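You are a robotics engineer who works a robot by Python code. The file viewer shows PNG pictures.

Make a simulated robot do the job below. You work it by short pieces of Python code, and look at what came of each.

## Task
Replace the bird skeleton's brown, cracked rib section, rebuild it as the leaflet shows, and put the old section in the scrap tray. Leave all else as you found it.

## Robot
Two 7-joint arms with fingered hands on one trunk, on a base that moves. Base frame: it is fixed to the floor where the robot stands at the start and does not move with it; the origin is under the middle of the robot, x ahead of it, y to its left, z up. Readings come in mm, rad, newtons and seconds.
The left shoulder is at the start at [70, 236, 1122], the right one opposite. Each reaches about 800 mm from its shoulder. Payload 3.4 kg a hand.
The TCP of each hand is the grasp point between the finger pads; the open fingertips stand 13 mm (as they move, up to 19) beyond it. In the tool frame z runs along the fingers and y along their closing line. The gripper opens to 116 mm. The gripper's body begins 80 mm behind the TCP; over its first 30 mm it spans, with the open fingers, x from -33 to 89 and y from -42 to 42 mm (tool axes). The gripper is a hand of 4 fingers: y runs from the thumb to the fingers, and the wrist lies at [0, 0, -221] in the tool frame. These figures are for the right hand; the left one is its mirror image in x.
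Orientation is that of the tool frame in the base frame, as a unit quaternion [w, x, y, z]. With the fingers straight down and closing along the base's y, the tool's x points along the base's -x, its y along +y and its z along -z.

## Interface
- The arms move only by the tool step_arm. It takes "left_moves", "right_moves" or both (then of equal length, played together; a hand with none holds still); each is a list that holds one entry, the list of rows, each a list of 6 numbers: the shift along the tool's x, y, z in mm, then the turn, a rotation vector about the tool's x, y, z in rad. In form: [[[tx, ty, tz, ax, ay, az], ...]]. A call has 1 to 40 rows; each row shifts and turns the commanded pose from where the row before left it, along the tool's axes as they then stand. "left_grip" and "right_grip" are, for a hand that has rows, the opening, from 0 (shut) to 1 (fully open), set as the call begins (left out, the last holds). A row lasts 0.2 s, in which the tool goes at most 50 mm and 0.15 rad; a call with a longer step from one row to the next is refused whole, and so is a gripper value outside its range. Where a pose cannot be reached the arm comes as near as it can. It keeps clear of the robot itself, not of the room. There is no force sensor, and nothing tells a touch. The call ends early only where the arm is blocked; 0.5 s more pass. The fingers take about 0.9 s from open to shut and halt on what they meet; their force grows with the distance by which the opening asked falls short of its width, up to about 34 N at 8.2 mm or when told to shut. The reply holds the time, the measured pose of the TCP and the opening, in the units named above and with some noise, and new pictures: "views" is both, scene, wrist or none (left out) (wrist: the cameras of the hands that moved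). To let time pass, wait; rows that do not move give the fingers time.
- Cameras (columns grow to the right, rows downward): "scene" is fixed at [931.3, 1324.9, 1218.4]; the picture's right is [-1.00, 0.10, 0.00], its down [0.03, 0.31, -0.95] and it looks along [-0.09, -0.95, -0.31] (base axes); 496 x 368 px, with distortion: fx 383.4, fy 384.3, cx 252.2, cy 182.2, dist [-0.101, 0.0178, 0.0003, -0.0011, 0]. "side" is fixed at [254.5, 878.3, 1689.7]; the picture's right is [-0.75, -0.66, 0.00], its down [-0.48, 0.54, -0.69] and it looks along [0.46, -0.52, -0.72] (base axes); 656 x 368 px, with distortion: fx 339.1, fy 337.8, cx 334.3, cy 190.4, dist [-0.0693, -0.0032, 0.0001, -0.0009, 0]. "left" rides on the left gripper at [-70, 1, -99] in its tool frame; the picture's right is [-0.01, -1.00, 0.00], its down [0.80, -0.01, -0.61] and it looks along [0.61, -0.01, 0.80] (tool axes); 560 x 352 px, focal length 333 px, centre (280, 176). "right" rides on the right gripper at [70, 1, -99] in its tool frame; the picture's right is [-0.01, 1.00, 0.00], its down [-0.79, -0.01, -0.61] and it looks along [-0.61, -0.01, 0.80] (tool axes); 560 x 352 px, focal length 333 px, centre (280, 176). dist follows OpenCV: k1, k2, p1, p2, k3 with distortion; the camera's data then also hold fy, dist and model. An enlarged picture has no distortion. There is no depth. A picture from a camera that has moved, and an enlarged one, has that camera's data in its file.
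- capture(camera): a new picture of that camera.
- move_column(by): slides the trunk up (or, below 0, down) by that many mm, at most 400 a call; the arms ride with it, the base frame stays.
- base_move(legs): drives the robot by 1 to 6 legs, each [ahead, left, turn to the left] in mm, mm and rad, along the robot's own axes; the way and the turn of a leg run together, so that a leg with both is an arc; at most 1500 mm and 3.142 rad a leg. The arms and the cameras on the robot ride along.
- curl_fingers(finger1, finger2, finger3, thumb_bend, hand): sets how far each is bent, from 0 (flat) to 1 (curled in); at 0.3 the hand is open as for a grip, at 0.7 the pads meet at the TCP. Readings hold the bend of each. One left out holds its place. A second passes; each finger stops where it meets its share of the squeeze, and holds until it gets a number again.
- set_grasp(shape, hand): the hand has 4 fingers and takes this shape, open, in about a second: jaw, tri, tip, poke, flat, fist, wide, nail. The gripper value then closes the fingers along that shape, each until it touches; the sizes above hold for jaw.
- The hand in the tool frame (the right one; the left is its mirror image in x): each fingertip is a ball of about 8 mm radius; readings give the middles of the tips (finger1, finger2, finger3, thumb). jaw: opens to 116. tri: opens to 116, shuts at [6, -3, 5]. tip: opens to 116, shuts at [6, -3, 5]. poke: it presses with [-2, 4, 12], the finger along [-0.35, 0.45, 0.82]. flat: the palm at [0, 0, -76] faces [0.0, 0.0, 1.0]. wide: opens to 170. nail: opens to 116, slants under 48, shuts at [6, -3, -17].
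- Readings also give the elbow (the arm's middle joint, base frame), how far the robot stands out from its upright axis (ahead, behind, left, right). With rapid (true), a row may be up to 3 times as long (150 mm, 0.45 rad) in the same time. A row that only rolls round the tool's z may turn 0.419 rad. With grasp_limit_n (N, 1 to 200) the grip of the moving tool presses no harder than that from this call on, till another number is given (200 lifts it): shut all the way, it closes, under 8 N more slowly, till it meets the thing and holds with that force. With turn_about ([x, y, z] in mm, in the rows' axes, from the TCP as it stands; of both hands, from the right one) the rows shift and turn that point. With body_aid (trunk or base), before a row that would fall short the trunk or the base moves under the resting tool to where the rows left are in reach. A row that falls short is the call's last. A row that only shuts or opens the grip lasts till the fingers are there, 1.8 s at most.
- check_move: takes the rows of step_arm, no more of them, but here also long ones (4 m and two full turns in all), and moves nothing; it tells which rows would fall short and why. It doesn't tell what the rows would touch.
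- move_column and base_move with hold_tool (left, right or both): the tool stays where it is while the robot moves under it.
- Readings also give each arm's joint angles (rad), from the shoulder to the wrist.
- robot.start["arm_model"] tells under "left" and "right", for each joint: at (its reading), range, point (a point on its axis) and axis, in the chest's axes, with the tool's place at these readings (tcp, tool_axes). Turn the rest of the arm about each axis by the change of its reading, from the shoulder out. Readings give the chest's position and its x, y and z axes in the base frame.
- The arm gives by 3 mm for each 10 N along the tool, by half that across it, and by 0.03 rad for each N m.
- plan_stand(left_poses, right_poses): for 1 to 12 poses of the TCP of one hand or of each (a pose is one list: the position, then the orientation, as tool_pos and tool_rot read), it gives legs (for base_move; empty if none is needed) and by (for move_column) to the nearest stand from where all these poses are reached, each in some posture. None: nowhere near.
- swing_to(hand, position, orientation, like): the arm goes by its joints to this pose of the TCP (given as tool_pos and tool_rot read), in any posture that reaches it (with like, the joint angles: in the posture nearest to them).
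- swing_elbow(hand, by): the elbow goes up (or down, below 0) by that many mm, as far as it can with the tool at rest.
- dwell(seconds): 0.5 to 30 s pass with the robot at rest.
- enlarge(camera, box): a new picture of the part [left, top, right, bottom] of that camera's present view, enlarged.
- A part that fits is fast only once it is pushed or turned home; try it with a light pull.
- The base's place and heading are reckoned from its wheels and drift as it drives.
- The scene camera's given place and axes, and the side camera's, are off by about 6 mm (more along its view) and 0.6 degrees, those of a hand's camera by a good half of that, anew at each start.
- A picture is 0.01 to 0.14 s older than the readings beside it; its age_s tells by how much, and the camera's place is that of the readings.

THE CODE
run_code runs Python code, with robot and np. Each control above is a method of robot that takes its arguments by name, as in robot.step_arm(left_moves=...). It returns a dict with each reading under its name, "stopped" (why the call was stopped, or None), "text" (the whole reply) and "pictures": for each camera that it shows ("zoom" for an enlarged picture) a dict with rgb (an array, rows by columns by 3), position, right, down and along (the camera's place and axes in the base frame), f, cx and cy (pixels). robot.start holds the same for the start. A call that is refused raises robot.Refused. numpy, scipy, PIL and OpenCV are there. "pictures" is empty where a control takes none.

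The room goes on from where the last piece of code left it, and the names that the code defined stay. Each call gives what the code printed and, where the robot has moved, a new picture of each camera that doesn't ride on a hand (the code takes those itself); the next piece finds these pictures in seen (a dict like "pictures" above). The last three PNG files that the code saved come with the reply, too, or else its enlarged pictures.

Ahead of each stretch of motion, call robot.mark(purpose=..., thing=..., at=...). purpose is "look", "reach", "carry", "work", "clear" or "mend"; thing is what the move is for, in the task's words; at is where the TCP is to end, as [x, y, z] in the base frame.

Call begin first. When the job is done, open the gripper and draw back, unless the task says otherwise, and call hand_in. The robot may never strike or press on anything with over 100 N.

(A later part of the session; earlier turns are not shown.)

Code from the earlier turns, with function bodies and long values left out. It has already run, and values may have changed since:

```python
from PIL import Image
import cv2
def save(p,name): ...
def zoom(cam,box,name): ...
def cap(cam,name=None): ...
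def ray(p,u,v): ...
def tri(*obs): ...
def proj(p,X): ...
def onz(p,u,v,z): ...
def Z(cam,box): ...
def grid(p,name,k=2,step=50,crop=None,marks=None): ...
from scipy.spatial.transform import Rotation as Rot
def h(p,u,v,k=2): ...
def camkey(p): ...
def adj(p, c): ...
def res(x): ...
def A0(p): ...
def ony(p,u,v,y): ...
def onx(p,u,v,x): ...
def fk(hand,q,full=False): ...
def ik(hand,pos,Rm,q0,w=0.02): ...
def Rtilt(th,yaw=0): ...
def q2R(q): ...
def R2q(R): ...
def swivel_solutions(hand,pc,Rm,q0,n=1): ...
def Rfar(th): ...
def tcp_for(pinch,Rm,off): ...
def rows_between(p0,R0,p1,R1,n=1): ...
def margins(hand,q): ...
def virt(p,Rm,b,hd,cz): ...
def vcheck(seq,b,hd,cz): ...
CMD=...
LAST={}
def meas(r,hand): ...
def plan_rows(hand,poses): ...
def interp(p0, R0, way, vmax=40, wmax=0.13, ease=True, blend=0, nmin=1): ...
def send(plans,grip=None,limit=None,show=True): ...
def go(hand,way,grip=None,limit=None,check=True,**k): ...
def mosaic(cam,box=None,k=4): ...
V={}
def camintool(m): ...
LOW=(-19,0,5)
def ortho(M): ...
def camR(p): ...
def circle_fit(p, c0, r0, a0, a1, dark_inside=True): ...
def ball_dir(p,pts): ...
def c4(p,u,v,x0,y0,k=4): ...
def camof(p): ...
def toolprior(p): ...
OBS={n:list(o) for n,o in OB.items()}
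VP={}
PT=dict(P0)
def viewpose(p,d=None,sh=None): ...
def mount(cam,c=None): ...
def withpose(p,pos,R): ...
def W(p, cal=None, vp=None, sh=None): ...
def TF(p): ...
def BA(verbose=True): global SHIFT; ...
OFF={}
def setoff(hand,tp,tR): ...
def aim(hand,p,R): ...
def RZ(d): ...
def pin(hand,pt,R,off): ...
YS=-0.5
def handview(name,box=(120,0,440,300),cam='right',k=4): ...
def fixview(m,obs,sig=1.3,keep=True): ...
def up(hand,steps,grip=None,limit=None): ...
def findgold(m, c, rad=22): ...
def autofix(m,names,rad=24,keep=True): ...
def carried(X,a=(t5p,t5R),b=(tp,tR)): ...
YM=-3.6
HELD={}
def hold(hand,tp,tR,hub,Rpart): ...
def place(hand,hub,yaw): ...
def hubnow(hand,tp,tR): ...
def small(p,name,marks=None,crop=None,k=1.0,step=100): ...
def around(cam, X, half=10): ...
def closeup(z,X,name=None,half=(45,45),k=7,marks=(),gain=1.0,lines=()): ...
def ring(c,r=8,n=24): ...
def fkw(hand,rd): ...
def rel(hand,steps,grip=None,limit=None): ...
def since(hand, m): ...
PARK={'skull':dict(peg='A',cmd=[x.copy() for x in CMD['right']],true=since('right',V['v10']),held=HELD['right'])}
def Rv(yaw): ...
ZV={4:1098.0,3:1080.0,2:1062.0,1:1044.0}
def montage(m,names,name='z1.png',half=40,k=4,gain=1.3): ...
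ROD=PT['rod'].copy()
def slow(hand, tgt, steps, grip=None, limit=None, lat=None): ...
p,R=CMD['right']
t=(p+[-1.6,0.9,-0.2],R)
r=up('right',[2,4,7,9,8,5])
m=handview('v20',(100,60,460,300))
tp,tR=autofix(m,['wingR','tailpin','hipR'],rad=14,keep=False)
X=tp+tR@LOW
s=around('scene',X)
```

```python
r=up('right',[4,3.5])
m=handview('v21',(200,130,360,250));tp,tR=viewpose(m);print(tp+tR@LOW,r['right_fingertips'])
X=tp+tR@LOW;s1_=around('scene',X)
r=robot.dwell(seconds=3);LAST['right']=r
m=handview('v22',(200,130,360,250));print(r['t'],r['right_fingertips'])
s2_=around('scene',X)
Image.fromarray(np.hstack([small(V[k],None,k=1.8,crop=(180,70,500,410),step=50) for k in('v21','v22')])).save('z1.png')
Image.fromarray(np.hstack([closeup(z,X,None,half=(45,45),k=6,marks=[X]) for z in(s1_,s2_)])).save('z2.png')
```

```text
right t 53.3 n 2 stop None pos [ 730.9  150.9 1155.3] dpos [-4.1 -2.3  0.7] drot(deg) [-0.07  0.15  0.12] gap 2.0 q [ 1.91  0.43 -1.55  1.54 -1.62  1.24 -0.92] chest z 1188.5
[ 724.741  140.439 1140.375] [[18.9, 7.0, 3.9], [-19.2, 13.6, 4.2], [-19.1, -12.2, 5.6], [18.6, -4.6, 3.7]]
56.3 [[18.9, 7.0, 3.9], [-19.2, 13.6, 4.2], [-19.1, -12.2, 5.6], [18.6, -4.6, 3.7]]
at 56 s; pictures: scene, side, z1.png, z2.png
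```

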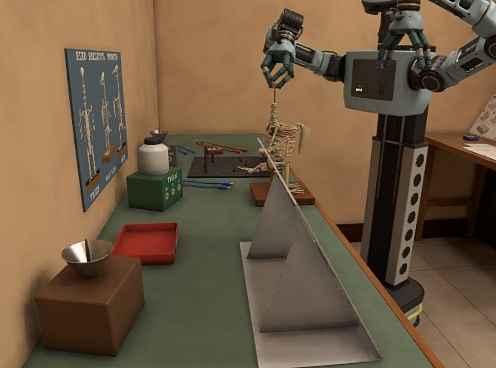

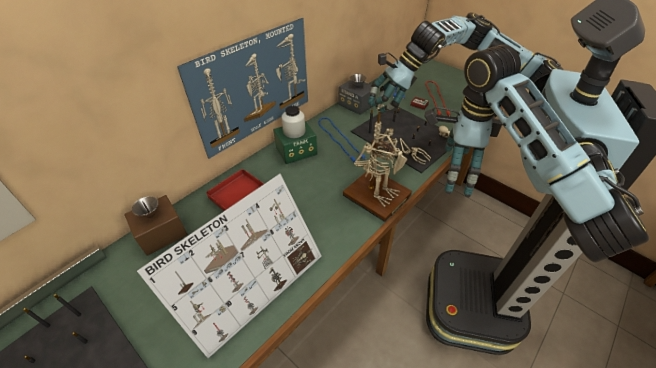

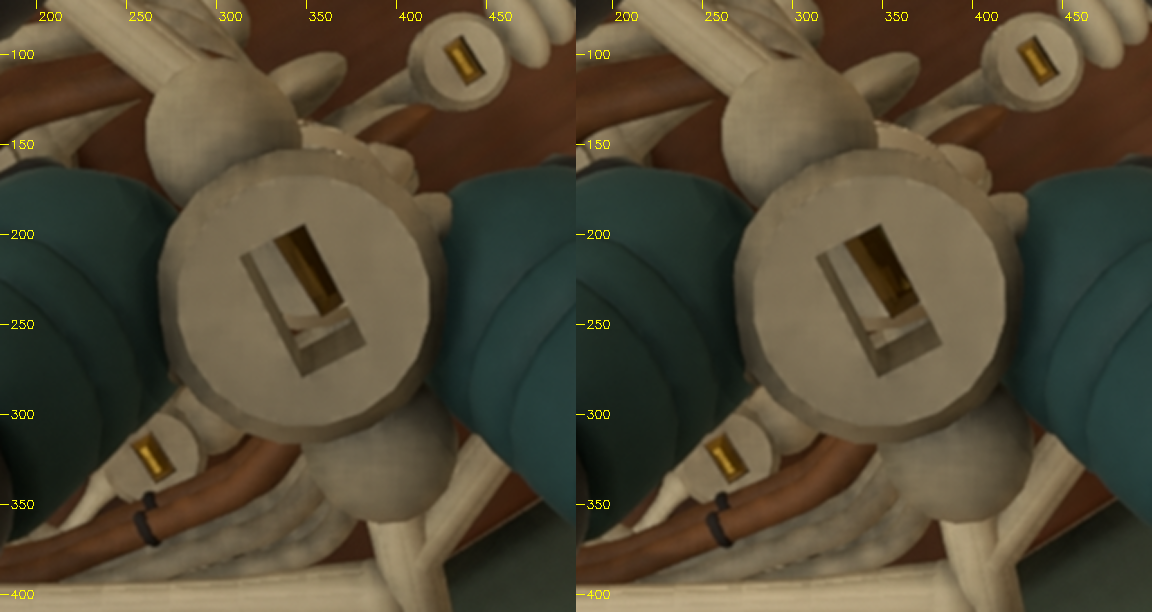

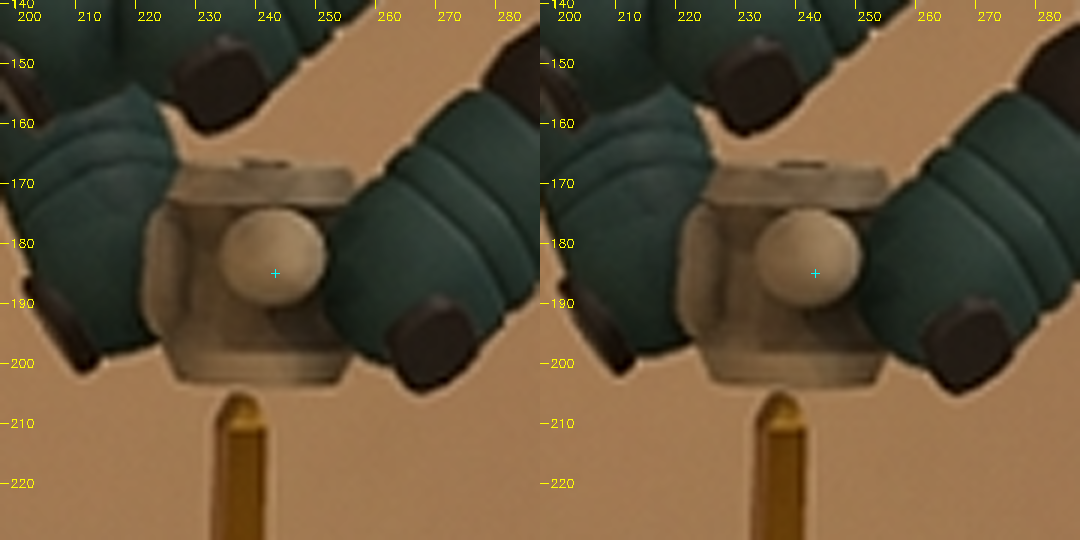

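```python
m=V['v22'];m['reading']=LAST['right']
tp,tR=autofix(m,['tailpin','hipR'],rad=14,keep=False)
w=W(m);s=W(s2_)
zt=ony(s,240.7,166.5,140)[2];zb=ony(s,240,203.6,147)[2];print('top,bottom z',zt,zb,'pinch',tp+tR@LOW)
cs=np.array([onz(w,*uv,zt) for uv in[(313.3,212.8),(349.4,194.4),(383.9,261.7),(347.8,280)]]);print(cs,np.linalg.norm(np.roll(cs,1,0)-cs,axis=1),cs.mean(0))
print('scene top/bottom centre',ony(s,240.7,166.5,cs.mean(0)[1]),ony(s,240,203.6,cs.mean(0)[1]))
def slotfit(m,c0,yaw0,dims=(4.3,8.0),span=2.0,yspan=9):
    w=W(m);g=cv2.GaussianBlur(m['rgb'].astype(np.float32).mean(2),(0,0),1.0)
    t=np.linspace(-.85,.85,14);a,b=dims[0]/2,dims[1]/2
    E=np.array([[sx*a,k*b,0] for sx in(-1,1) for k in t]+[[k*a,sy*b,0] for sy in(-1,1) for k in t[::2]]);N=np.array([[sx,0,0] for sx in(-1,1) for k in t]+[[0,sy,0] for sy in(-1,1) for k in t[::2]],float)
    Rc=np.array([w['right'],w['down'],w['along']])
    def samp(X):
        d=(X-w['position'])@Rc.T;u=w['cx']+w['f']*d[:,0]/d[:,2];v=w['cy']+w['f']*d[:,1]/d[:,2]
        return cv2.remap(g,u[None].astype(np.float32),v[None].astype(np.float32),cv2.INTER_LINEAR)[0]
    def score(x):
        R=RZ(x[2]);P=np.array([x[0],x[1],c0[2]])+E@R.T;n=N@R.T
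        o=samp(P+0.2*n);i=samp(P-0.2*n);o2=samp(P+0.6*n)
        return np.mean(np.minimum(np.abs(o-i),25))-0.8*np.mean(np.abs(o2-o))-0.3*np.std(o2)
    best=max(((score((c0[0]+dx,c0[1]+dy,yaw0+da)),(c0[0]+dx,c0[1]+dy,yaw0+da)) for dx in np.arange(-span,span+.01,.2) for dy in np.arange(-span,span+.01,.2) for da in np.arange(-yspan,yspan+.1,3)))
    from scipy.optimize import minimize
    x0=np.array(best[1]);s=minimize(lambda x:-score(x),x0,method='Nelder-Mead',options=dict(initial_simplex=np.vstack([x0,x0+np.diag([.12,.12,1.5])]),xatol=.01,fatol=.01))
    c=np.array([s.x[0],s.x[1],c0[2]]);R=RZ(s.x[2])
    return c,s.x[2],-s.fun,[c+R@[sx*a,sy*b,0] for sx in(-1,1) for sy in(-1,1)]
c,yw,sc,cn=slotfit(m,np.r_[(tp+tR@LOW)[:2],zt],YS);print(c,yw,sc,[proj(w,x).round(1) for x in cn])
```

```text
[('tailpin', 434.9, 104.1), ('hipR', 261.4, 324.2)]
view v22 dev [-0.13 -0.3  -0.11] [-0.02  0.01  0.02] res px [-1.1  0.1  1.1  0.2] 
   true-cmd [-3.24 -2.53  0.51] [-0.06  0.16  0.2 ]
top,bottom z 1149.5533690283721 1131.6590879806568 pinch [ 724.917  140.011 1140.122]
[[ 724.436  144.242 1149.553]
 [ 728.464  143.826 1149.553]
 [ 727.698  136.286 1149.553]
 [ 723.666  136.707 1149.553]] [7.575 4.05  7.579 4.053] [ 726.066  140.265 1149.553]
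scene top/bottom centre [ 726.42   140.265 1149.567] [ 726.181  140.265 1131.197]
[ 726.046  140.389 1149.553] -5.497463840458204 22.14154815673828 [array([347.1, 281.6]), array([310.2, 210.8]), array([385.2, 261.8]), array([348.4, 191. ])]
at 56 s; pictures: none, as the robot has not moved
```

```python
SLOT=(4.05,7.6)
hold('right',tp,tR,(726.0,140.33,1131.6),RZ(-5.6));print(HELD['right'][0])
OFF0=(np.array([-2.5,-1.8,0.7]),Rot.from_rotvec(np.radians([-0.2,0.2,0.05])).as_matrix());OFF['right']=OFF0
H_=PT['H'].copy()
robot.mark(purpose='carry',thing='top neck bone',at=[919,-274,853])
p,R=CMD['right']
r=go('right',[(p+[0,0,14],R),place('right',(745,50,1145),YM),place('right',H_+[0,0,90],YM),place('right',H_+[0,0,25],YM)],blend=20)
if r:
    m=handview('v23',(0,0,560,352));print(r['right_fingertips'])
    small(m,'z1.png',marks=[proj(W(m),PT[n]) for n in 'HGIJCDEF'],k=0.5,step=200)
    montage(m,['H','I','G'],'z2.png',half=50,k=4)
```

```text
[-23.199   0.747  12.464]
right t 61.1 n 17 stop None pos [ 917.1 -276.2  895.8] dpos [-1.  -2.4  1.2] drot(deg) [-0.   -0.05 -0.07] gap 2.1 q [ 1.38  1.39 -1.7   1.38 -1.08  0.76 -2.4 ] chest z 1190.3
[[18.9, 7.0, 3.9], [-19.2, 13.6, 4.2], [-19.1, -12.2, 5.6], [18.6, -4.6, 3.7]]
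H [1133.3  735.1]; I [1094.8  224. ]; G [1501.7 1044.2];
at 61 s; pictures: scene, side, z1.png, z2.png
```

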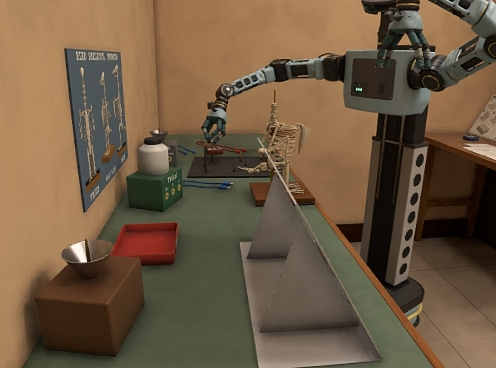

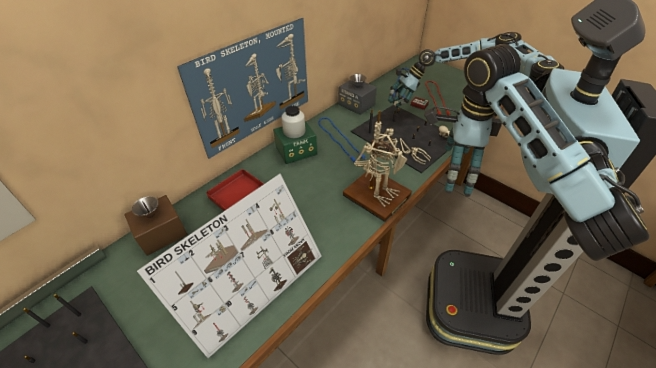

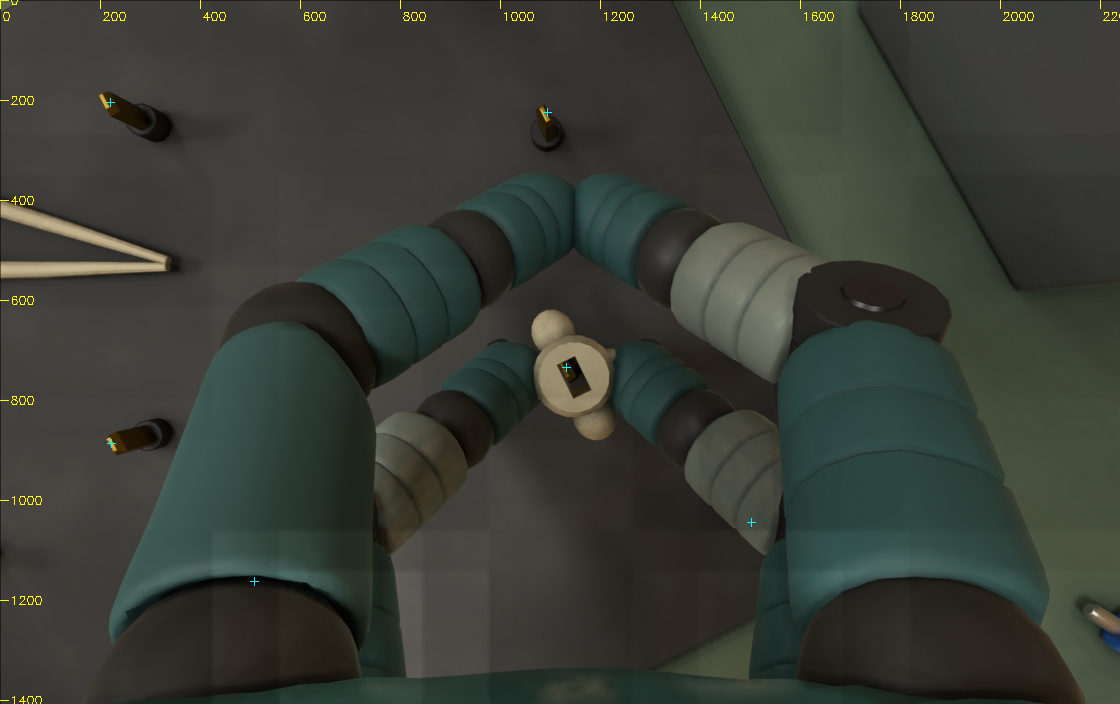

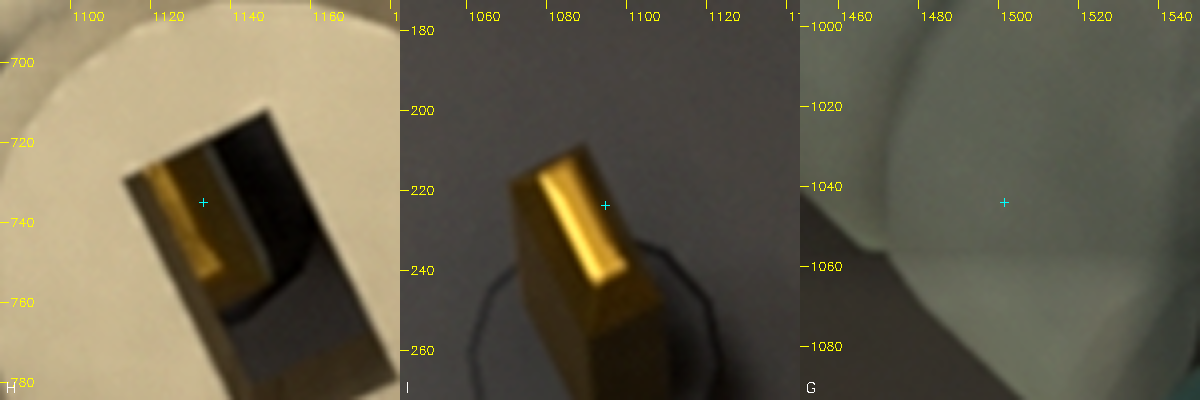

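```python
m=V['v23']
OBS['H'].append((m,1127,738,1.5));OBS['I'].append((m,1089,227.5))
for n in'FE':
    g=findgold(m,proj(W(m),PT[n]),26);print(n,g);OBS[n].append((m,g[0],g[1],2.0))
BA(False);H_=PT['H'].copy();print({n:PT[n].round(1) for n in 'HIFEDCJ'},VP['v23'])
def remeasure(m,hand='right',h=18.0):
    # the held hub's slot anew from the hand picture
    tp,tR=viewpose(m);o,Rr=HELD[hand];hb=tp+tR@o;Rp=tR@Rr;yaw=np.degrees(np.arctan2(Rp[1,0],Rp[0,0]))
    c,yw,sc,cn=slotfit(m,hb+Rp[:,2]*h,yaw,SLOT,span=1.0,yspan=6)
    d=c-(hb+Rp[:,2]*h);print('slot moved',d.round(2),'yaw',round(yw-yaw,1),'score',round(sc,1))
    hold(hand,tp,tR,hb+d,RZ(yw-yaw)@Rp);return cn
cn=remeasure(m)
tp,tR=viewpose(m);setoff('right',tp,tR);print(hubnow('right',tp,tR)[0]-H_,hubnow('right',tp,tR)[1])
def through(m,P,name='z1.png',hand='right',h=18.0,fixed=True):
    tp,tR=viewpose(m);o,Rr=HELD[hand];hb=tp+tR@o;Rp=tR@Rr;w=W(m)
    mk=[hb+Rp@[sx*SLOT[0]/2,sy*SLOT[1]/2,z] for sx in(-1,1) for sy in(-1,1) for z in(0,h)]
    c=proj(w,hb+Rp[:,2]*h/2);mm=dict(m);mm['rgb']=(m['rgb']*1.4).clip(0,255).astype(np.uint8)
    im=small(mm,None,marks=[proj(w,x) for x in mk+[P]],crop=(int(c[0])-60,int(c[1])-60,int(c[0])+60,int(c[1])+60),k=4,step=20)
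    if fixed:
        z=around('scene',P);im=np.hstack([im,closeup(z,P,None,half=(40,40),k=6,gain=1.4,marks=[P,hb])])
    Image.fromarray(im).save(name);print('hub-P',(hb-P).round(2),'pin px',proj(w,P).round(1),'bottom px',proj(w,hb).round(1))
r=slow('right',place('right',H_+[0,0,3.5],YM),[6,8,5,2.5],lat=[2,2,1,0])
m=handview('v24',(0,0,400,260));tp,tR=autofix(m,['I','F','E'],rad=22,keep=False)
through(m,H_)
```

```text
F [208.568 202.261]
E [223.332 888.2  ]
{'H': array([ 909.8, -286.1,  846.9]), 'I': array([ 944.9, -216.2,  811.5]), 'F': array([ 829.6, -143.3,  813.5]), 'E': array([ 773.4, -234.6,  813.2]), 'D': array([ 788.7, -295.1,  813.3]), 'C': array([ 784.5, -356.5,  813.3]), 'J': array([ 940.1, -141.1,  908.4])} [ 0.438 -0.073  0.032 -0.    -0.    -0.   ]
slot moved [0.15 0.22 0.  ] yaw -1.3 score 20.4
[ 2.234 -0.153 24.964] [ 0.284 -0.222 -4.905]
right t 62.3 n 4 stop None pos [ 915.1 -274.9  873.6] dpos [-0.6 -1.5  0.6] drot(deg) [-0.22 -0.06 -0.27] gap 2.1 q [ 1.33  1.36 -1.7   1.35 -1.05  0.74 -2.45] chest z 1190.3
[('I', 1111.1, 170.5), ('F', 126.2, 119.1), ('E', 135.8, 885.7)]
view v24 dev [ 0.13 -0.21  0.35] [-0.09  0.01  0.03] res px [-0.  -2.1  2.4  1.2 -2.3  0.6] 
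   true-cmd [-1.08 -1.82  1.74] [-0.27 -0.13 -0.15]
hub-P [-0.14  0.32  4.46] pin px [1146.9  740.9] bottom px [1145.2  741.9]
at 62 s; pictures: scene, side, z1.png
```

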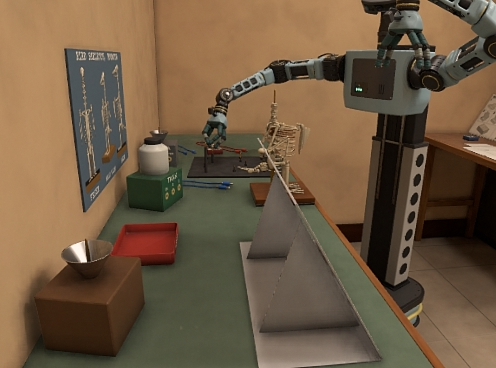

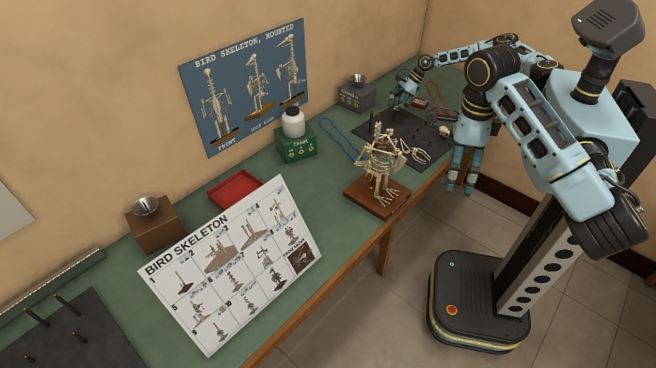

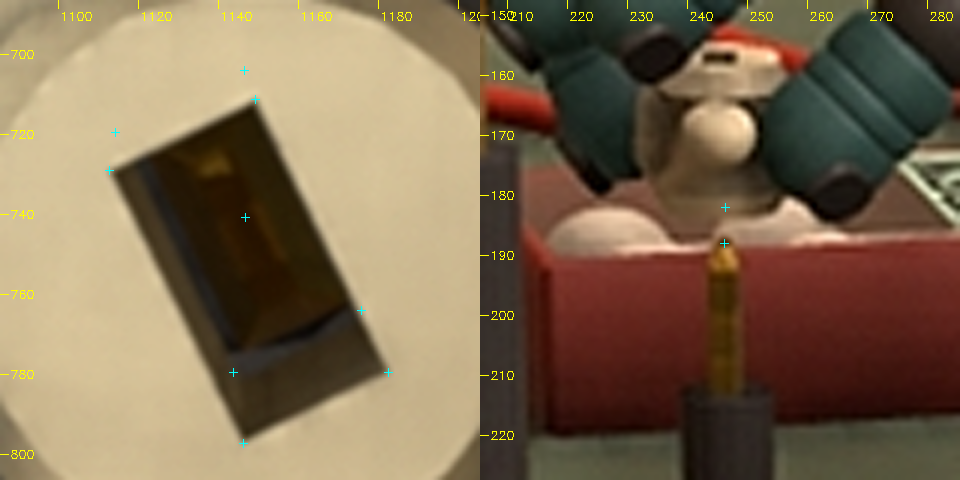

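```python
r=rel('right',[[0,0,-3],[0,0,-4],[0,0,-6],[0,0,-6],[0,0,-3.5]])
m=handview('v25',(200,120,370,250));print(r['right_fingertips'],hubnow('right',*since('right',V['v24']))[0]-H_)
m['prior']=since('right',V['v24']);through(m,H_)
```

```text
right t 63.7 n 5 stop None pos [ 914.3 -275.1  853.1] dpos [-1.4 -1.7  2.6] drot(deg) [-0.14 -0.18 -0.23] gap 2.1 q [ 1.27  1.33 -1.7   1.31 -1.    0.69 -2.51] chest z 1190.3
[[18.9, 7.0, 3.9], [-19.2, 13.6, 4.2], [-19.1, -12.2, 5.6], [18.6, -4.6, 3.7]] [ -1.146  -0.358 -19.616]
hub-P [ -1.15  -0.36 -19.62] pin px [357.1 267.8] bottom px [345.2 261.9]
at 64 s; pictures: scene, side, z1.png
```

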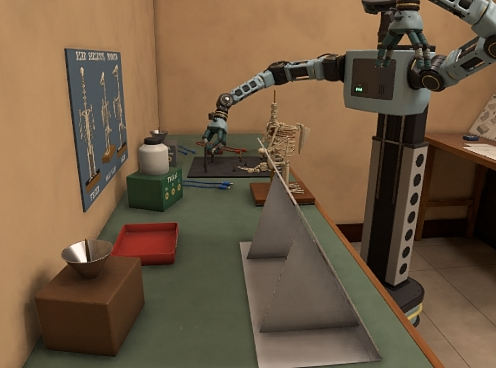

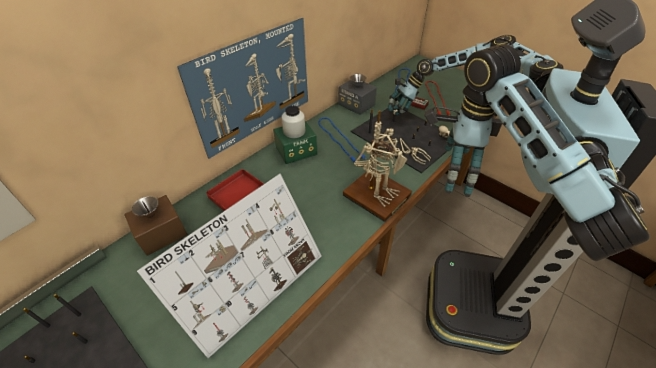

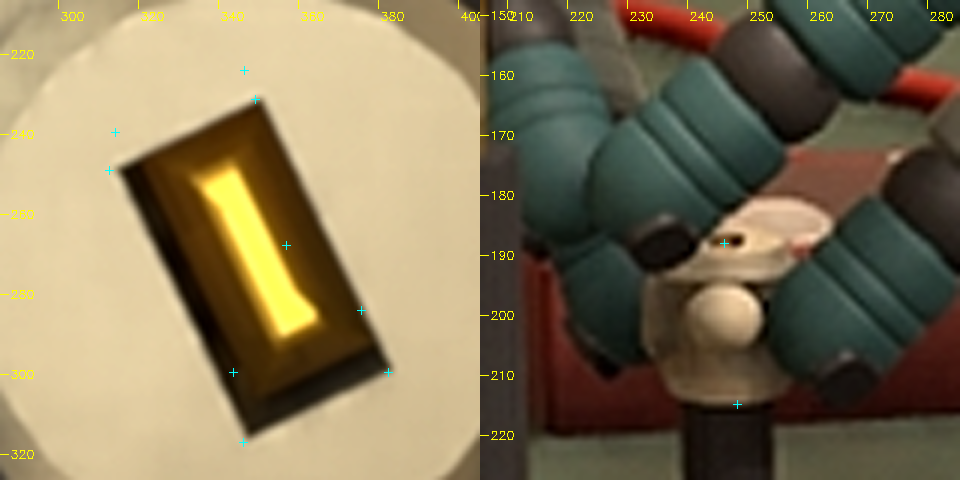

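```python
VY=62.5
PARK['v4']='H'
def goto_vert(i,name):
    OFF['right']=OFF0
    robot.mark(purpose='reach',thing=name,at=tcp_for((ROD[0],ROD[1],ZV[i]),Rv(YS),LOW).round().tolist())
    p,R=CMD['right'];d=np.array([np.cos(np.radians(VY)),np.sin(np.radians(VY)),0])
    g=np.array([ROD[0],ROD[1],ZV[i]])
    way=[(p+[0,0,45],R),pin('right',np.r_[(g-110*d)[:2],max(1115,ZV[i]+55)],Rv(YS),LOW),pin('right',g-25*d+[0,0,58],Rv(YS),LOW),pin('right',g+[0,0,40],Rv(YS),LOW),pin('right',g+[0,0,22],Rv(YS),LOW)]
    return go('right',way,blend=18)
def release(grip=0.36,thing=''):
    robot.mark(purpose='clear',thing=thing,at=CMD['right'][0].round().tolist())
    return rel('right',[[0,0,0]],grip=grip)
nv=[30]
def newview(box=(100,60,460,300),cam='right'):
    nv[0]+=1;return handview('v%d'%nv[0],box,cam)
def pinch_at(g,R,marks,box=(100,60,460,300)):
    m=newview(box);tp,tR=autofix(m,marks,rad=16,keep=False);setoff('right',tp,tR);print('pinch-g',(tp+tR@LOW-g).round(1))
    r=slow('right',pin('right',g,R,LOW),[5,8,6,3],lat=[2,2,1,0])
    m=newview(box);tp,tR=autofix(m,marks,rad=16,keep=False);e=g-(tp+tR@LOW);print('left to go',e.round(2))
    small(m,'z1.png',marks=[o[1:] for o in m['obs']]+[proj(W(m),g)],k=0.55)
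    return e
release(thing='top neck bone')
r=goto_vert(3,'second neck bone')
if r: e=pinch_at(np.array([ROD[0],ROD[1],ZV[3]]),Rv(YS),['wingR','tailpin','hipR'])
z=around('scene',H_);closeup(z,H_,'z2.png',half=(40,40),k=4,gain=1.3)
```

```text
right t 64.7 n 1 stop None pos [ 913.4 -275.7  852.1] dpos [-2.3 -2.3  1.6] drot(deg) [-0.22 -0.06 -0.27] gap 41.5 q [ 1.27  1.33 -1.7   1.31 -1.    0.69 -2.51] chest z 1190.3
right t 68.9 n 18 stop None pos [ 732.1  153.  1118. ] dpos [-3.6 -0.5  1.7] drot(deg) [-0.31 -0.   -0.08] gap 41.8 q [ 1.82  0.46 -1.55  1.58 -1.67  1.18 -0.99] chest z 1188.6
[('wingR', 841.1, 861.6), ('tailpin', 846.6, 395.1), ('hipR', 636.1, 625.1)]
view v31 dev [ 0.27 -0.4  -0.28] [-0.02  0.02  0.03] res px [ 0.3 -0.2 -1.5  0.3  1.2  0.2] 
   true-cmd [-3.89 -1.28  1.12] [-0.29 -0.04  0.01]
pinch-g [-1.3  0.5 22.4]
right t 70.9 n 4 stop None pos [ 735.5  151.1 1093.1] dpos [-1.6 -1.9 -0.8] drot(deg) [-0.4  -0.24 -0.12] gap 41.8 q [ 1.8   0.48 -1.6   1.61 -1.7   1.13 -0.97] chest z 1188.9
[('wingR', 837.6, 920.3), ('tailpin', 844.3, 395.4), ('hipR', 618.4, 643.7)]
view v32 dev [-0.21  0.09 -0.04] [ 0.02 -0.01  0.01] res px [-0.1  0.4 -1.  -0.1  1.1 -0.5] 
   true-cmd [-2.73 -2.11 -0.63] [-0.3  -0.26 -0.08]
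left to go [-1.2   0.82  1.77]
at 71 s; pictures: scene, side, z1.png, z2.png
```

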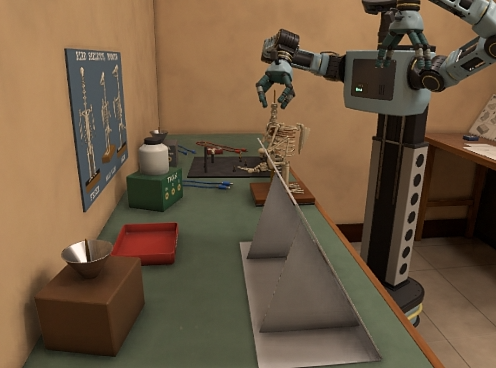

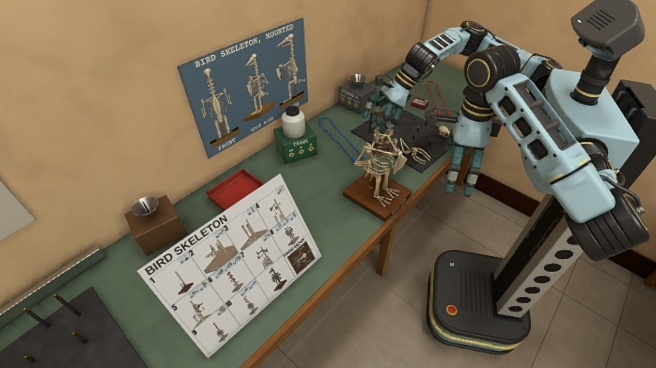

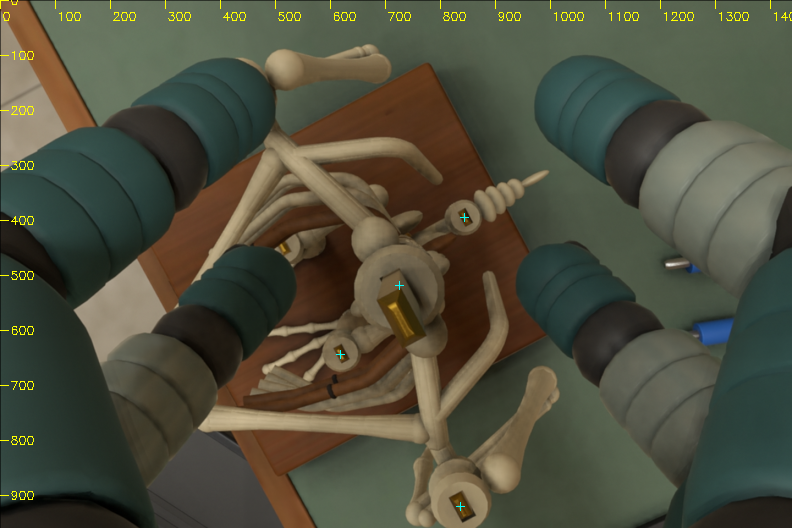

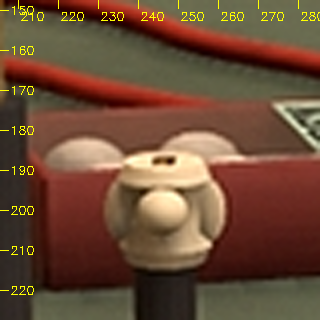

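```python
def close_and_lift(e,i,name):
    p,R=CMD['right'];t=(p+np.array(e)*[1,1,0.7],R)
    r=send({'right':[t]*8},{'right':0},limit=5);print(r['right_fingertips'])
    m=newview();tp,tR=autofix(m,['wingR','tailpin'],rad=16,keep=False);g=tp+tR@LOW;print('pinch',g.round(2))
    hold('right',tp,tR,(ROD[0],ROD[1],ZV[i]-9.6),RZ(YS))
    D=ROD[2]+10-(ZV[i]-9.6);robot.mark(purpose='work',thing=name+' (slide it off the rod)',at=(tp+[0,0,D]).round().tolist())
    n=int(np.ceil((D-12)/13));steps=[2,5]+[(D-12)/n]*n+[5]
    # the arm lags toward -x when it turns upward: lead it by 1.5 mm
    lead=np.minimum(np.cumsum(steps)/30,1)*1.5;lead=np.diff(np.r_[0,lead])
    r=rel('right',[[a,0,s] for a,s in zip(lead,steps)]);print(r['right_fingertips'])
    m=newview();tp,tR=autofix(m,['wingR','tailpin','hipR'],rad=14,keep=False)
    cn=remeasure(m);through(m,ROD);return m
m=close_and_lift(e,3,'second neck bone')
```

```text
right t 73.1 n 8 stop None pos [ 732.5  152.  1095.5] dpos [-3.4 -1.8  0.4] drot(deg) [-0.4  -0.24 -0.12] gap 1.8 q [ 1.81  0.47 -1.59  1.61 -1.7   1.13 -0.97] chest z 1188.9
[[18.4, 5.4, 3.2], [-19.6, 12.7, 4.5], [-19.1, -12.4, 4.8], [18.8, -6.3, 4.5]]
[('wingR', 843.4, 920.3), ('tailpin', 848.1, 395.7)]
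view v33 dev [ 0.56 -0.62 -0.25] [-0.02  0.04  0.03] res px [ 0.9 -0.4 -0.8  0.9] 
   true-cmd [-2.34 -1.84 -0.43] [-0.39 -0.25 -0.01]
pinch [ 727.69  140.75 1079.69]
right t 75.2 n 8 stop None pos [ 735.9  151.8 1166.1] dpos [-1.5 -2.   1. ] drot(deg) [-0.29  0.08 -0.11] gap 1.5 q [ 1.9   0.43 -1.5   1.49 -1.58  1.25 -1.06] chest z 1188.9
[[18.7, 6.3, 4.3], [-19.6, 12.7, 4.5], [-19.1, -12.4, 4.8], [19.0, -5.1, 3.8]]
[('wingR', 803.4, 781.3), ('tailpin', 825.9, 397.1), ('hipR', 642.6, 601.3)]
view v34 dev [-0.1  -0.28 -0.01] [0.02 0.05 0.  ] res px [ 1.2  0.3 -1.1  1.3 -0.6 -1.6] 
   true-cmd [-1.6  -2.43  0.35] [-0.27  0.25 -0.02]
slot moved [-0.12 -0.26  0.  ] yaw -2.0 score 21.8
hub-P [ 1.91 -0.79 10.81] pin px [719.  511.5] bottom px [736.2 517.2]
at 75 s; pictures: scene, side, z1.png
```

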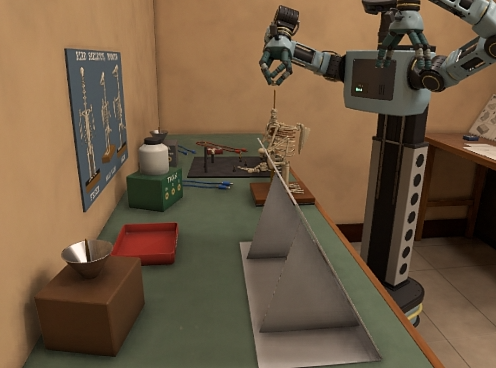

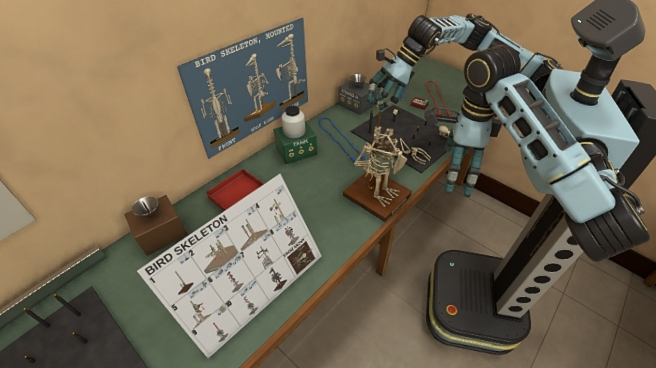

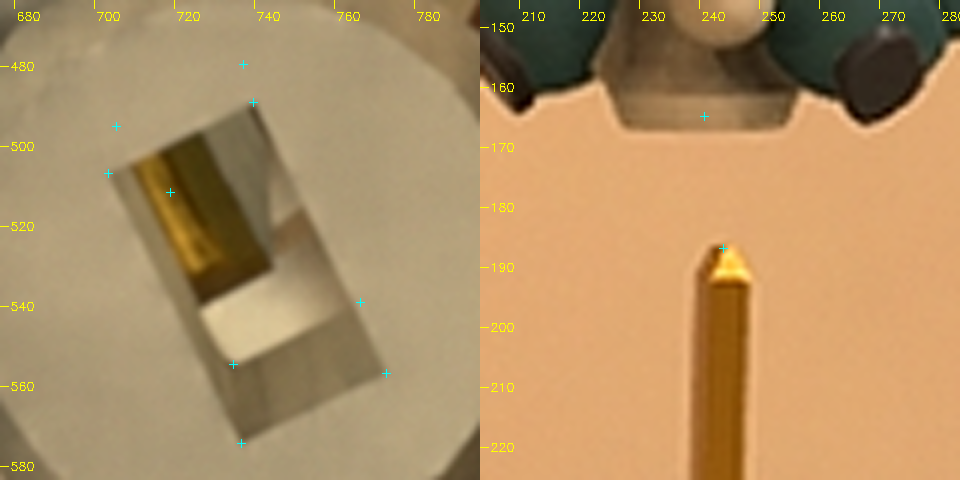

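```python
def to_peg(n,name,others):
    OFF['right']=OFF0;P=PT[n].copy()
    robot.mark(purpose='carry',thing=name,at=(place('right',P-[0,0,18],YM)[0]).round().tolist())
    r=go('right',[place('right',(740,45,1140),YM),place('right',P+[0,10,95],YM),place('right',P+[0,0,50],YM),place('right',P+[0,0,25],YM)],blend=20)
    if not r: return
    m=newview((0,0,560,352));print(r['right_fingertips'])
    cn=remeasure(m)
    small(m,'z2.png',marks=[proj(W(m),PT[k]) for k in 'HGIJCDEFB'],k=0.4,step=200)
    montage(m,[n]+others,'z1.png',half=40,k=4);return m
m=to_peg('C','second neck bone',['D','E'])
```

```text
right t 79.3 n 18 stop None pos [ 794.  -348.4  864. ] dpos [ 0.3 -5.3  2.2] drot(deg) [-0.16  0.21  0.18] gap 1.5 q [ 1.57  1.85 -2.01  1.81 -1.14  0.68 -2.52] chest z 1187.4
[[18.7, 6.3, 4.3], [-19.6, 12.7, 4.5], [-19.1, -12.4, 4.8], [19.0, -5.1, 3.8]]
slot moved [0.27 0.05 0.  ] yaw -0.8 score 20.2
C [1110.3  729.8]; D [908.4 310. ]; E [575.2 -39.8];
at 79 s; pictures: scene, side, z2.png, z1.png
```

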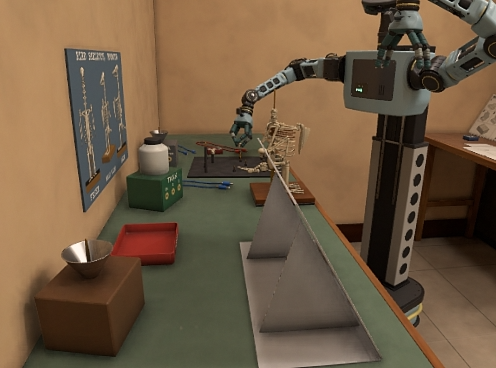

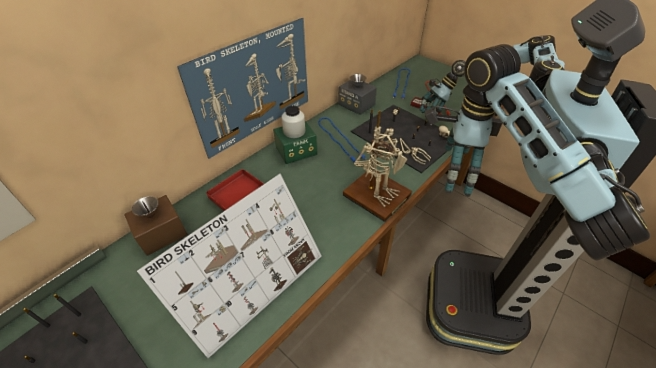

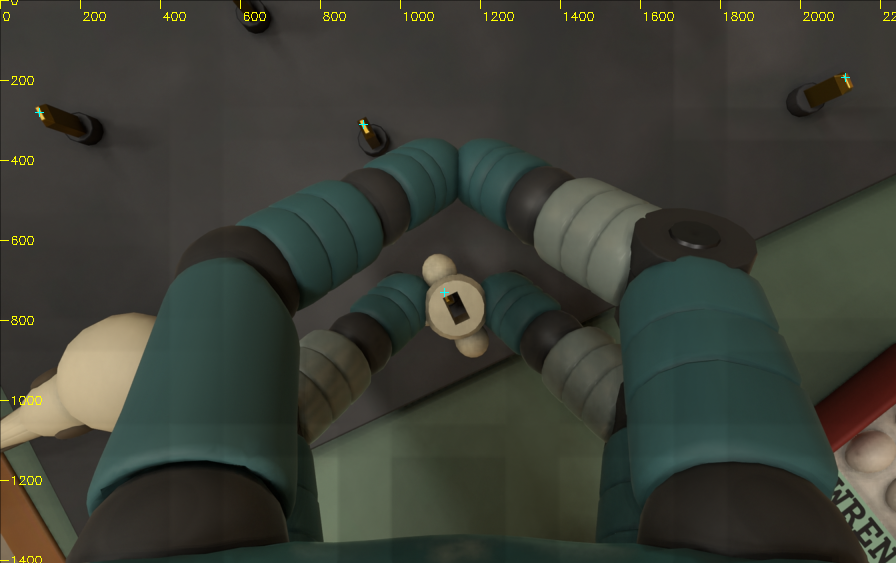

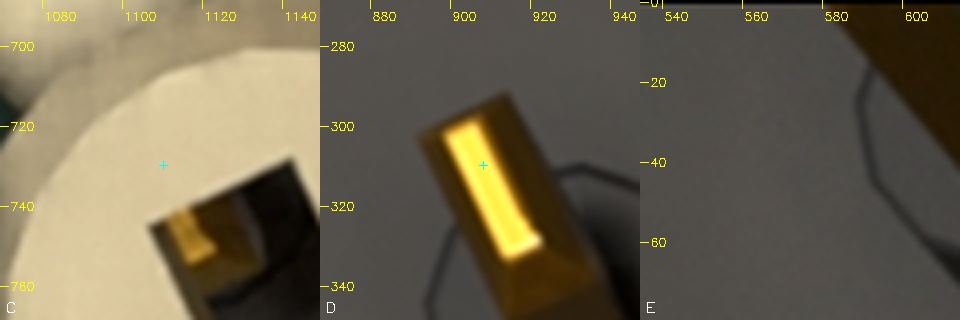

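```python
def addgold(m,names,rad=26,sg=2.0):
    for n in names:
        g=findgold(m,proj(W(m),PT[n]),rad)
        if g is not None: OBS[n].append((m,g[0],g[1],sg));print(n,(g-proj(W(m),PT[n])).round(1),end='; ')
    print()
addgold(m,'DBG');OBS['C'].append((m,1111.8,737.3,1.5))
BA(False);print({n:PT[n].round(1) for n in 'CDEB'},VP[m['view']])
def to_tip(m,n,others,yaw=YM,box=(0,0,560,260)):
    P=PT[n].copy();tp,tR=viewpose(m);setoff('right',tp,tR);print(hubnow('right',tp,tR)[0]-P,hubnow('right',tp,tR)[1])
    r=slow('right',place('right',P+[0,0,3.5],yaw),[6,8,5,2.5],lat=[2,2,1,0])
    m=newview(box);tp,tR=autofix(m,others,rad=22,keep=False);through(m,P);return m
m=to_tip(m,'C',['D','B','G'])
```

```text
D [1.8 5.8]; B [3.  3.2]; G [4.7 9.8]; 
{'C': array([ 784.3, -357. ,  813.1]), 'D': array([ 788.6, -295.4,  813.2]), 'E': array([ 773.4, -234.8,  813.1]), 'B': array([ 697.8, -239.1,  813.2])} [0.079 0.428 0.045 0.    0.    0.   ]
[ 2.517 -1.959 26.131] [ 0.137 -0.001 -4.153]
right t 81.4 n 4 stop None pos [ 789.4 -343.9  840.6] dpos [-1.7 -2.9  1.4] drot(deg) [-0.02  0.2  -0.37] gap 1.5 q [ 1.55  1.82 -2.07  1.79 -1.11  0.6  -2.55] chest z 1187.3
[('D', 925.1, 279.8)]
view v36 dev [0.47 0.41 0.13] [ 0.   -0.   -0.01] res px [ 0.1 -0.2] 
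   true-cmd [-1.75 -2.59  2.23] [ 0.04  0.2  -0.32]
hub-P [-1.38  1.85  3.97] pin px [1155.6  760.9] bottom px [1137.9  755.7]
at 81 s; pictures: scene, side, z1.png
```

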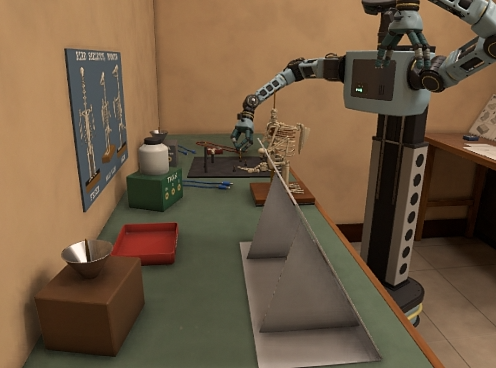

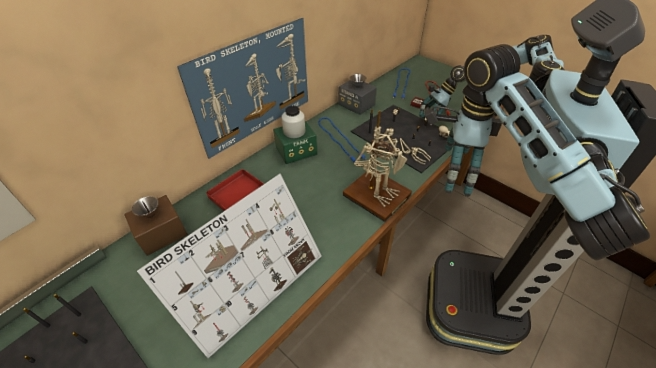

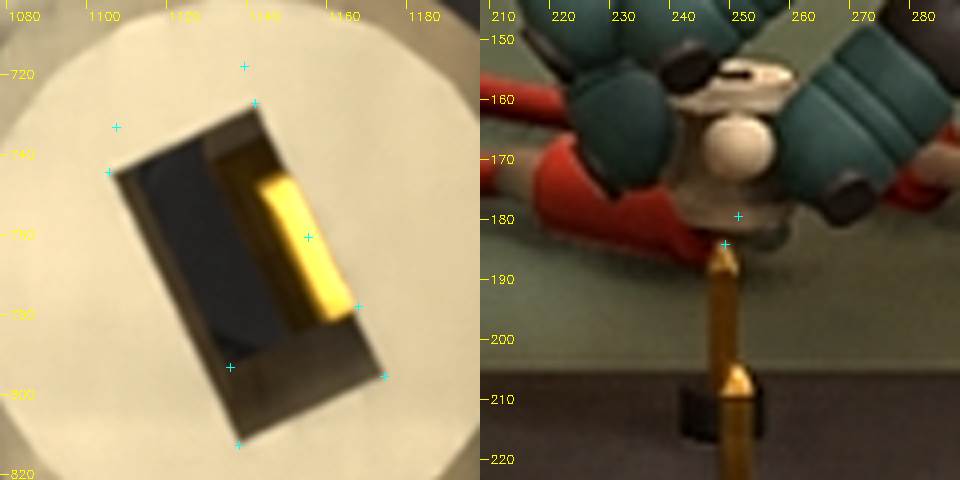

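```python
def nudge(d,n,others,box=(0,0,560,260)):
    r=rel('right',[np.array(d)*0.6,np.array(d)*0.4]);m=newview(box);tp,tR=autofix(m,others,rad=22,keep=False);through(m,PT[n]);return m
m=nudge([1.4,-2.1,-2.3],'C',['D','B','G'])
```

```text
right t 82.1 n 2 stop None pos [ 790.5 -345.5  838.5] dpos [-2.  -2.4  1.6] drot(deg) [ 0.04  0.24 -0.25] gap 1.5 q [ 1.55  1.81 -2.09  1.78 -1.09  0.6  -2.57] chest z 1187.3
[('D', 905.4, 260.8)]
view v37 dev [-0.07  0.21  0.07] [0. 0. 0.] res px [-0.1 -0.1] 
   true-cmd [-2.2  -2.3   0.82] [ 0.09  0.2  -0.29]
hub-P [-0.42  0.06  0.25] pin px [1141.3  754.2] bottom px [1137.9  755.7]
at 82 s; pictures: scene, side, z1.png
```

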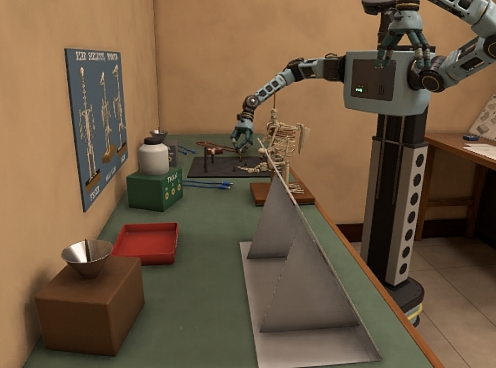

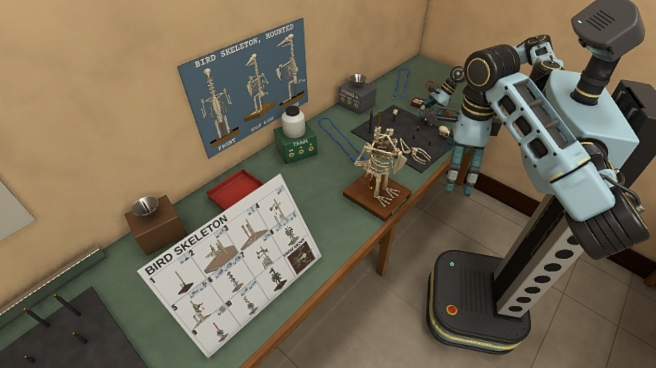

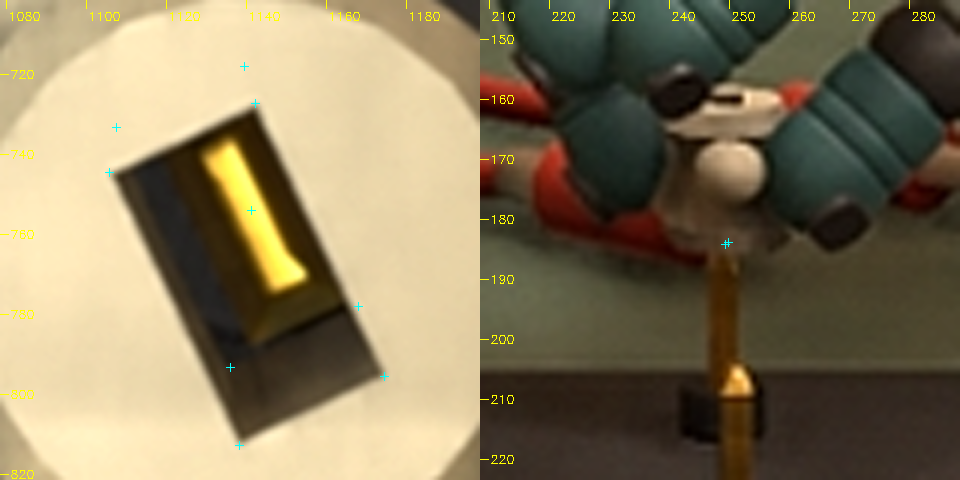

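```python
def seat_on_peg(m,n,lat=(0,0)):
    hb=hubnow('right',*viewpose(m))[0];D=hb[2]-(PT[n][2]-17.3)
    f=np.array([.15,.22,.27,.23,.13]);r=rel('right',[[lat[0]*a,lat[1]*a,-D*b] for a,b in zip([.6,.4,0,0,0],f)])
    m2=newview((200,120,370,250));m2['prior']=since('right',m)
    o=HELD['right'][0].copy();remeasure(m2);moved=np.linalg.norm(HELD['right'][0]-o)
    through(m2,PT[n],'z3.png');dz=hubnow('right',*viewpose(m2))[0][2]-PT[n][2]
    g=findgold(m2,proj(W(m2),hubnow('right',*viewpose(m2))[0]+[0,0,18]),25)
    ok=moved<0.8 and dz<-14 and g is not None;print('moved',round(moved,2),'dz',round(dz,1),'ok',ok);return ok
def pinch_at(g,R,marks,box=(100,60,460,300)):
    m=newview(box);tp,tR=autofix(m,marks,rad=16,keep=False);setoff('right',tp,tR);print('pinch-g',(tp+tR@LOW-g).round(1))
    OFF['right']=(0.4*OFF['right'][0]+0.6*np.array([-2.0,-2.0,0.3]),OFF['right'][1])
    r=slow('right',pin('right',g,R,LOW),[5,8,6,3],lat=[2,2,1,0])
    m=newview(box);tp,tR=autofix(m,marks,rad=16,keep=False);e=g-(tp+tR@LOW);print('left to go',e.round(2))
    small(m,'z1.png',marks=[o[1:] for o in m['obs']]+[proj(W(m),g)],k=0.45)
    return e
if seat_on_peg(m,'C',(0.3,0)):
    release(thing='second neck bone');PARK['v3']='C'
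    r=goto_vert(2,'third neck bone')
    if r: e=pinch_at(np.array([ROD[0],ROD[1],ZV[2]-0.3]),Rv(YS),['wingR','tailpin','hipR'],box=(100,60,460,330))
```

```text
right t 83.5 n 5 stop None pos [ 790.1 -345.7  819.7] dpos [-2.7 -2.6  0.4] drot(deg) [-0.02  0.2  -0.37] gap 1.5 q [ 1.55  1.77 -2.14  1.74 -1.03  0.54 -2.64] chest z 1187.3
slot moved [0.07 0.12 0.  ] yaw -0.1 score 20.0
hub-P [  0.32  -0.09 -17.4 ] pin px [337.1 288.6] bottom px [338.  274.5]
moved 0.14 dz -17.4 ok True
right t 84.5 n 1 stop None pos [ 790.  -345.8  819.6] dpos [-2.8 -2.7  0.3] drot(deg) [-0.02  0.2  -0.37] gap 41.3 q [ 1.55  1.77 -2.14  1.74 -1.03  0.54 -2.64] chest z 1187.3
right t 89.6 n 19 stop None pos [ 732.4  151.5 1096.9] dpos [-3.3 -2.  -1.4] drot(deg) [-0.05 -0.15 -0.12] gap 41.7 q [ 1.8   0.48 -1.58  1.61 -1.7   1.14 -0.97] chest z 1187.9
[('wingR', 844.6, 906.0), ('tailpin', 849.3, 393.2), ('hipR', 625.9, 638.7)]
view v39 dev [ 0.87 -0.38 -0.28] [-0.01 -0.    0.03] res px [ 0.5 -0.1 -1.   0.6  0.9 -0.3] 
   true-cmd [-3.12 -2.85 -1.49] [-0.05 -0.09  0.04]
pinch-g [-0.5 -1.  20. ]
right t 90.9 n 4 stop None pos [ 733.6  152.1 1077.5] dpos [-2.1 -2.   0.4] drot(deg) [ 0.04  0.08 -0.06] gap 41.7 q [ 1.77  0.48 -1.6   1.62 -1.73  1.11 -0.96] chest z 1187.9
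[('wingR', 857.7, 968.5), ('tailpin', 862.6, 392.2), ('hipR', 623.5, 654.8)]
view v40 dev [ 0.11 -0.12 -0.14] [0.03 0.04 0.03] res px [ 0.7  0.2 -2.3  0.6  0.6 -0.9] 
   true-cmd [-2.21 -2.64 -0.16] [0.02 0.13 0.02]
left to go [-0.18  0.28 -0.27]
at 91 s; pictures: scene, side, z3.png, z1.png
```

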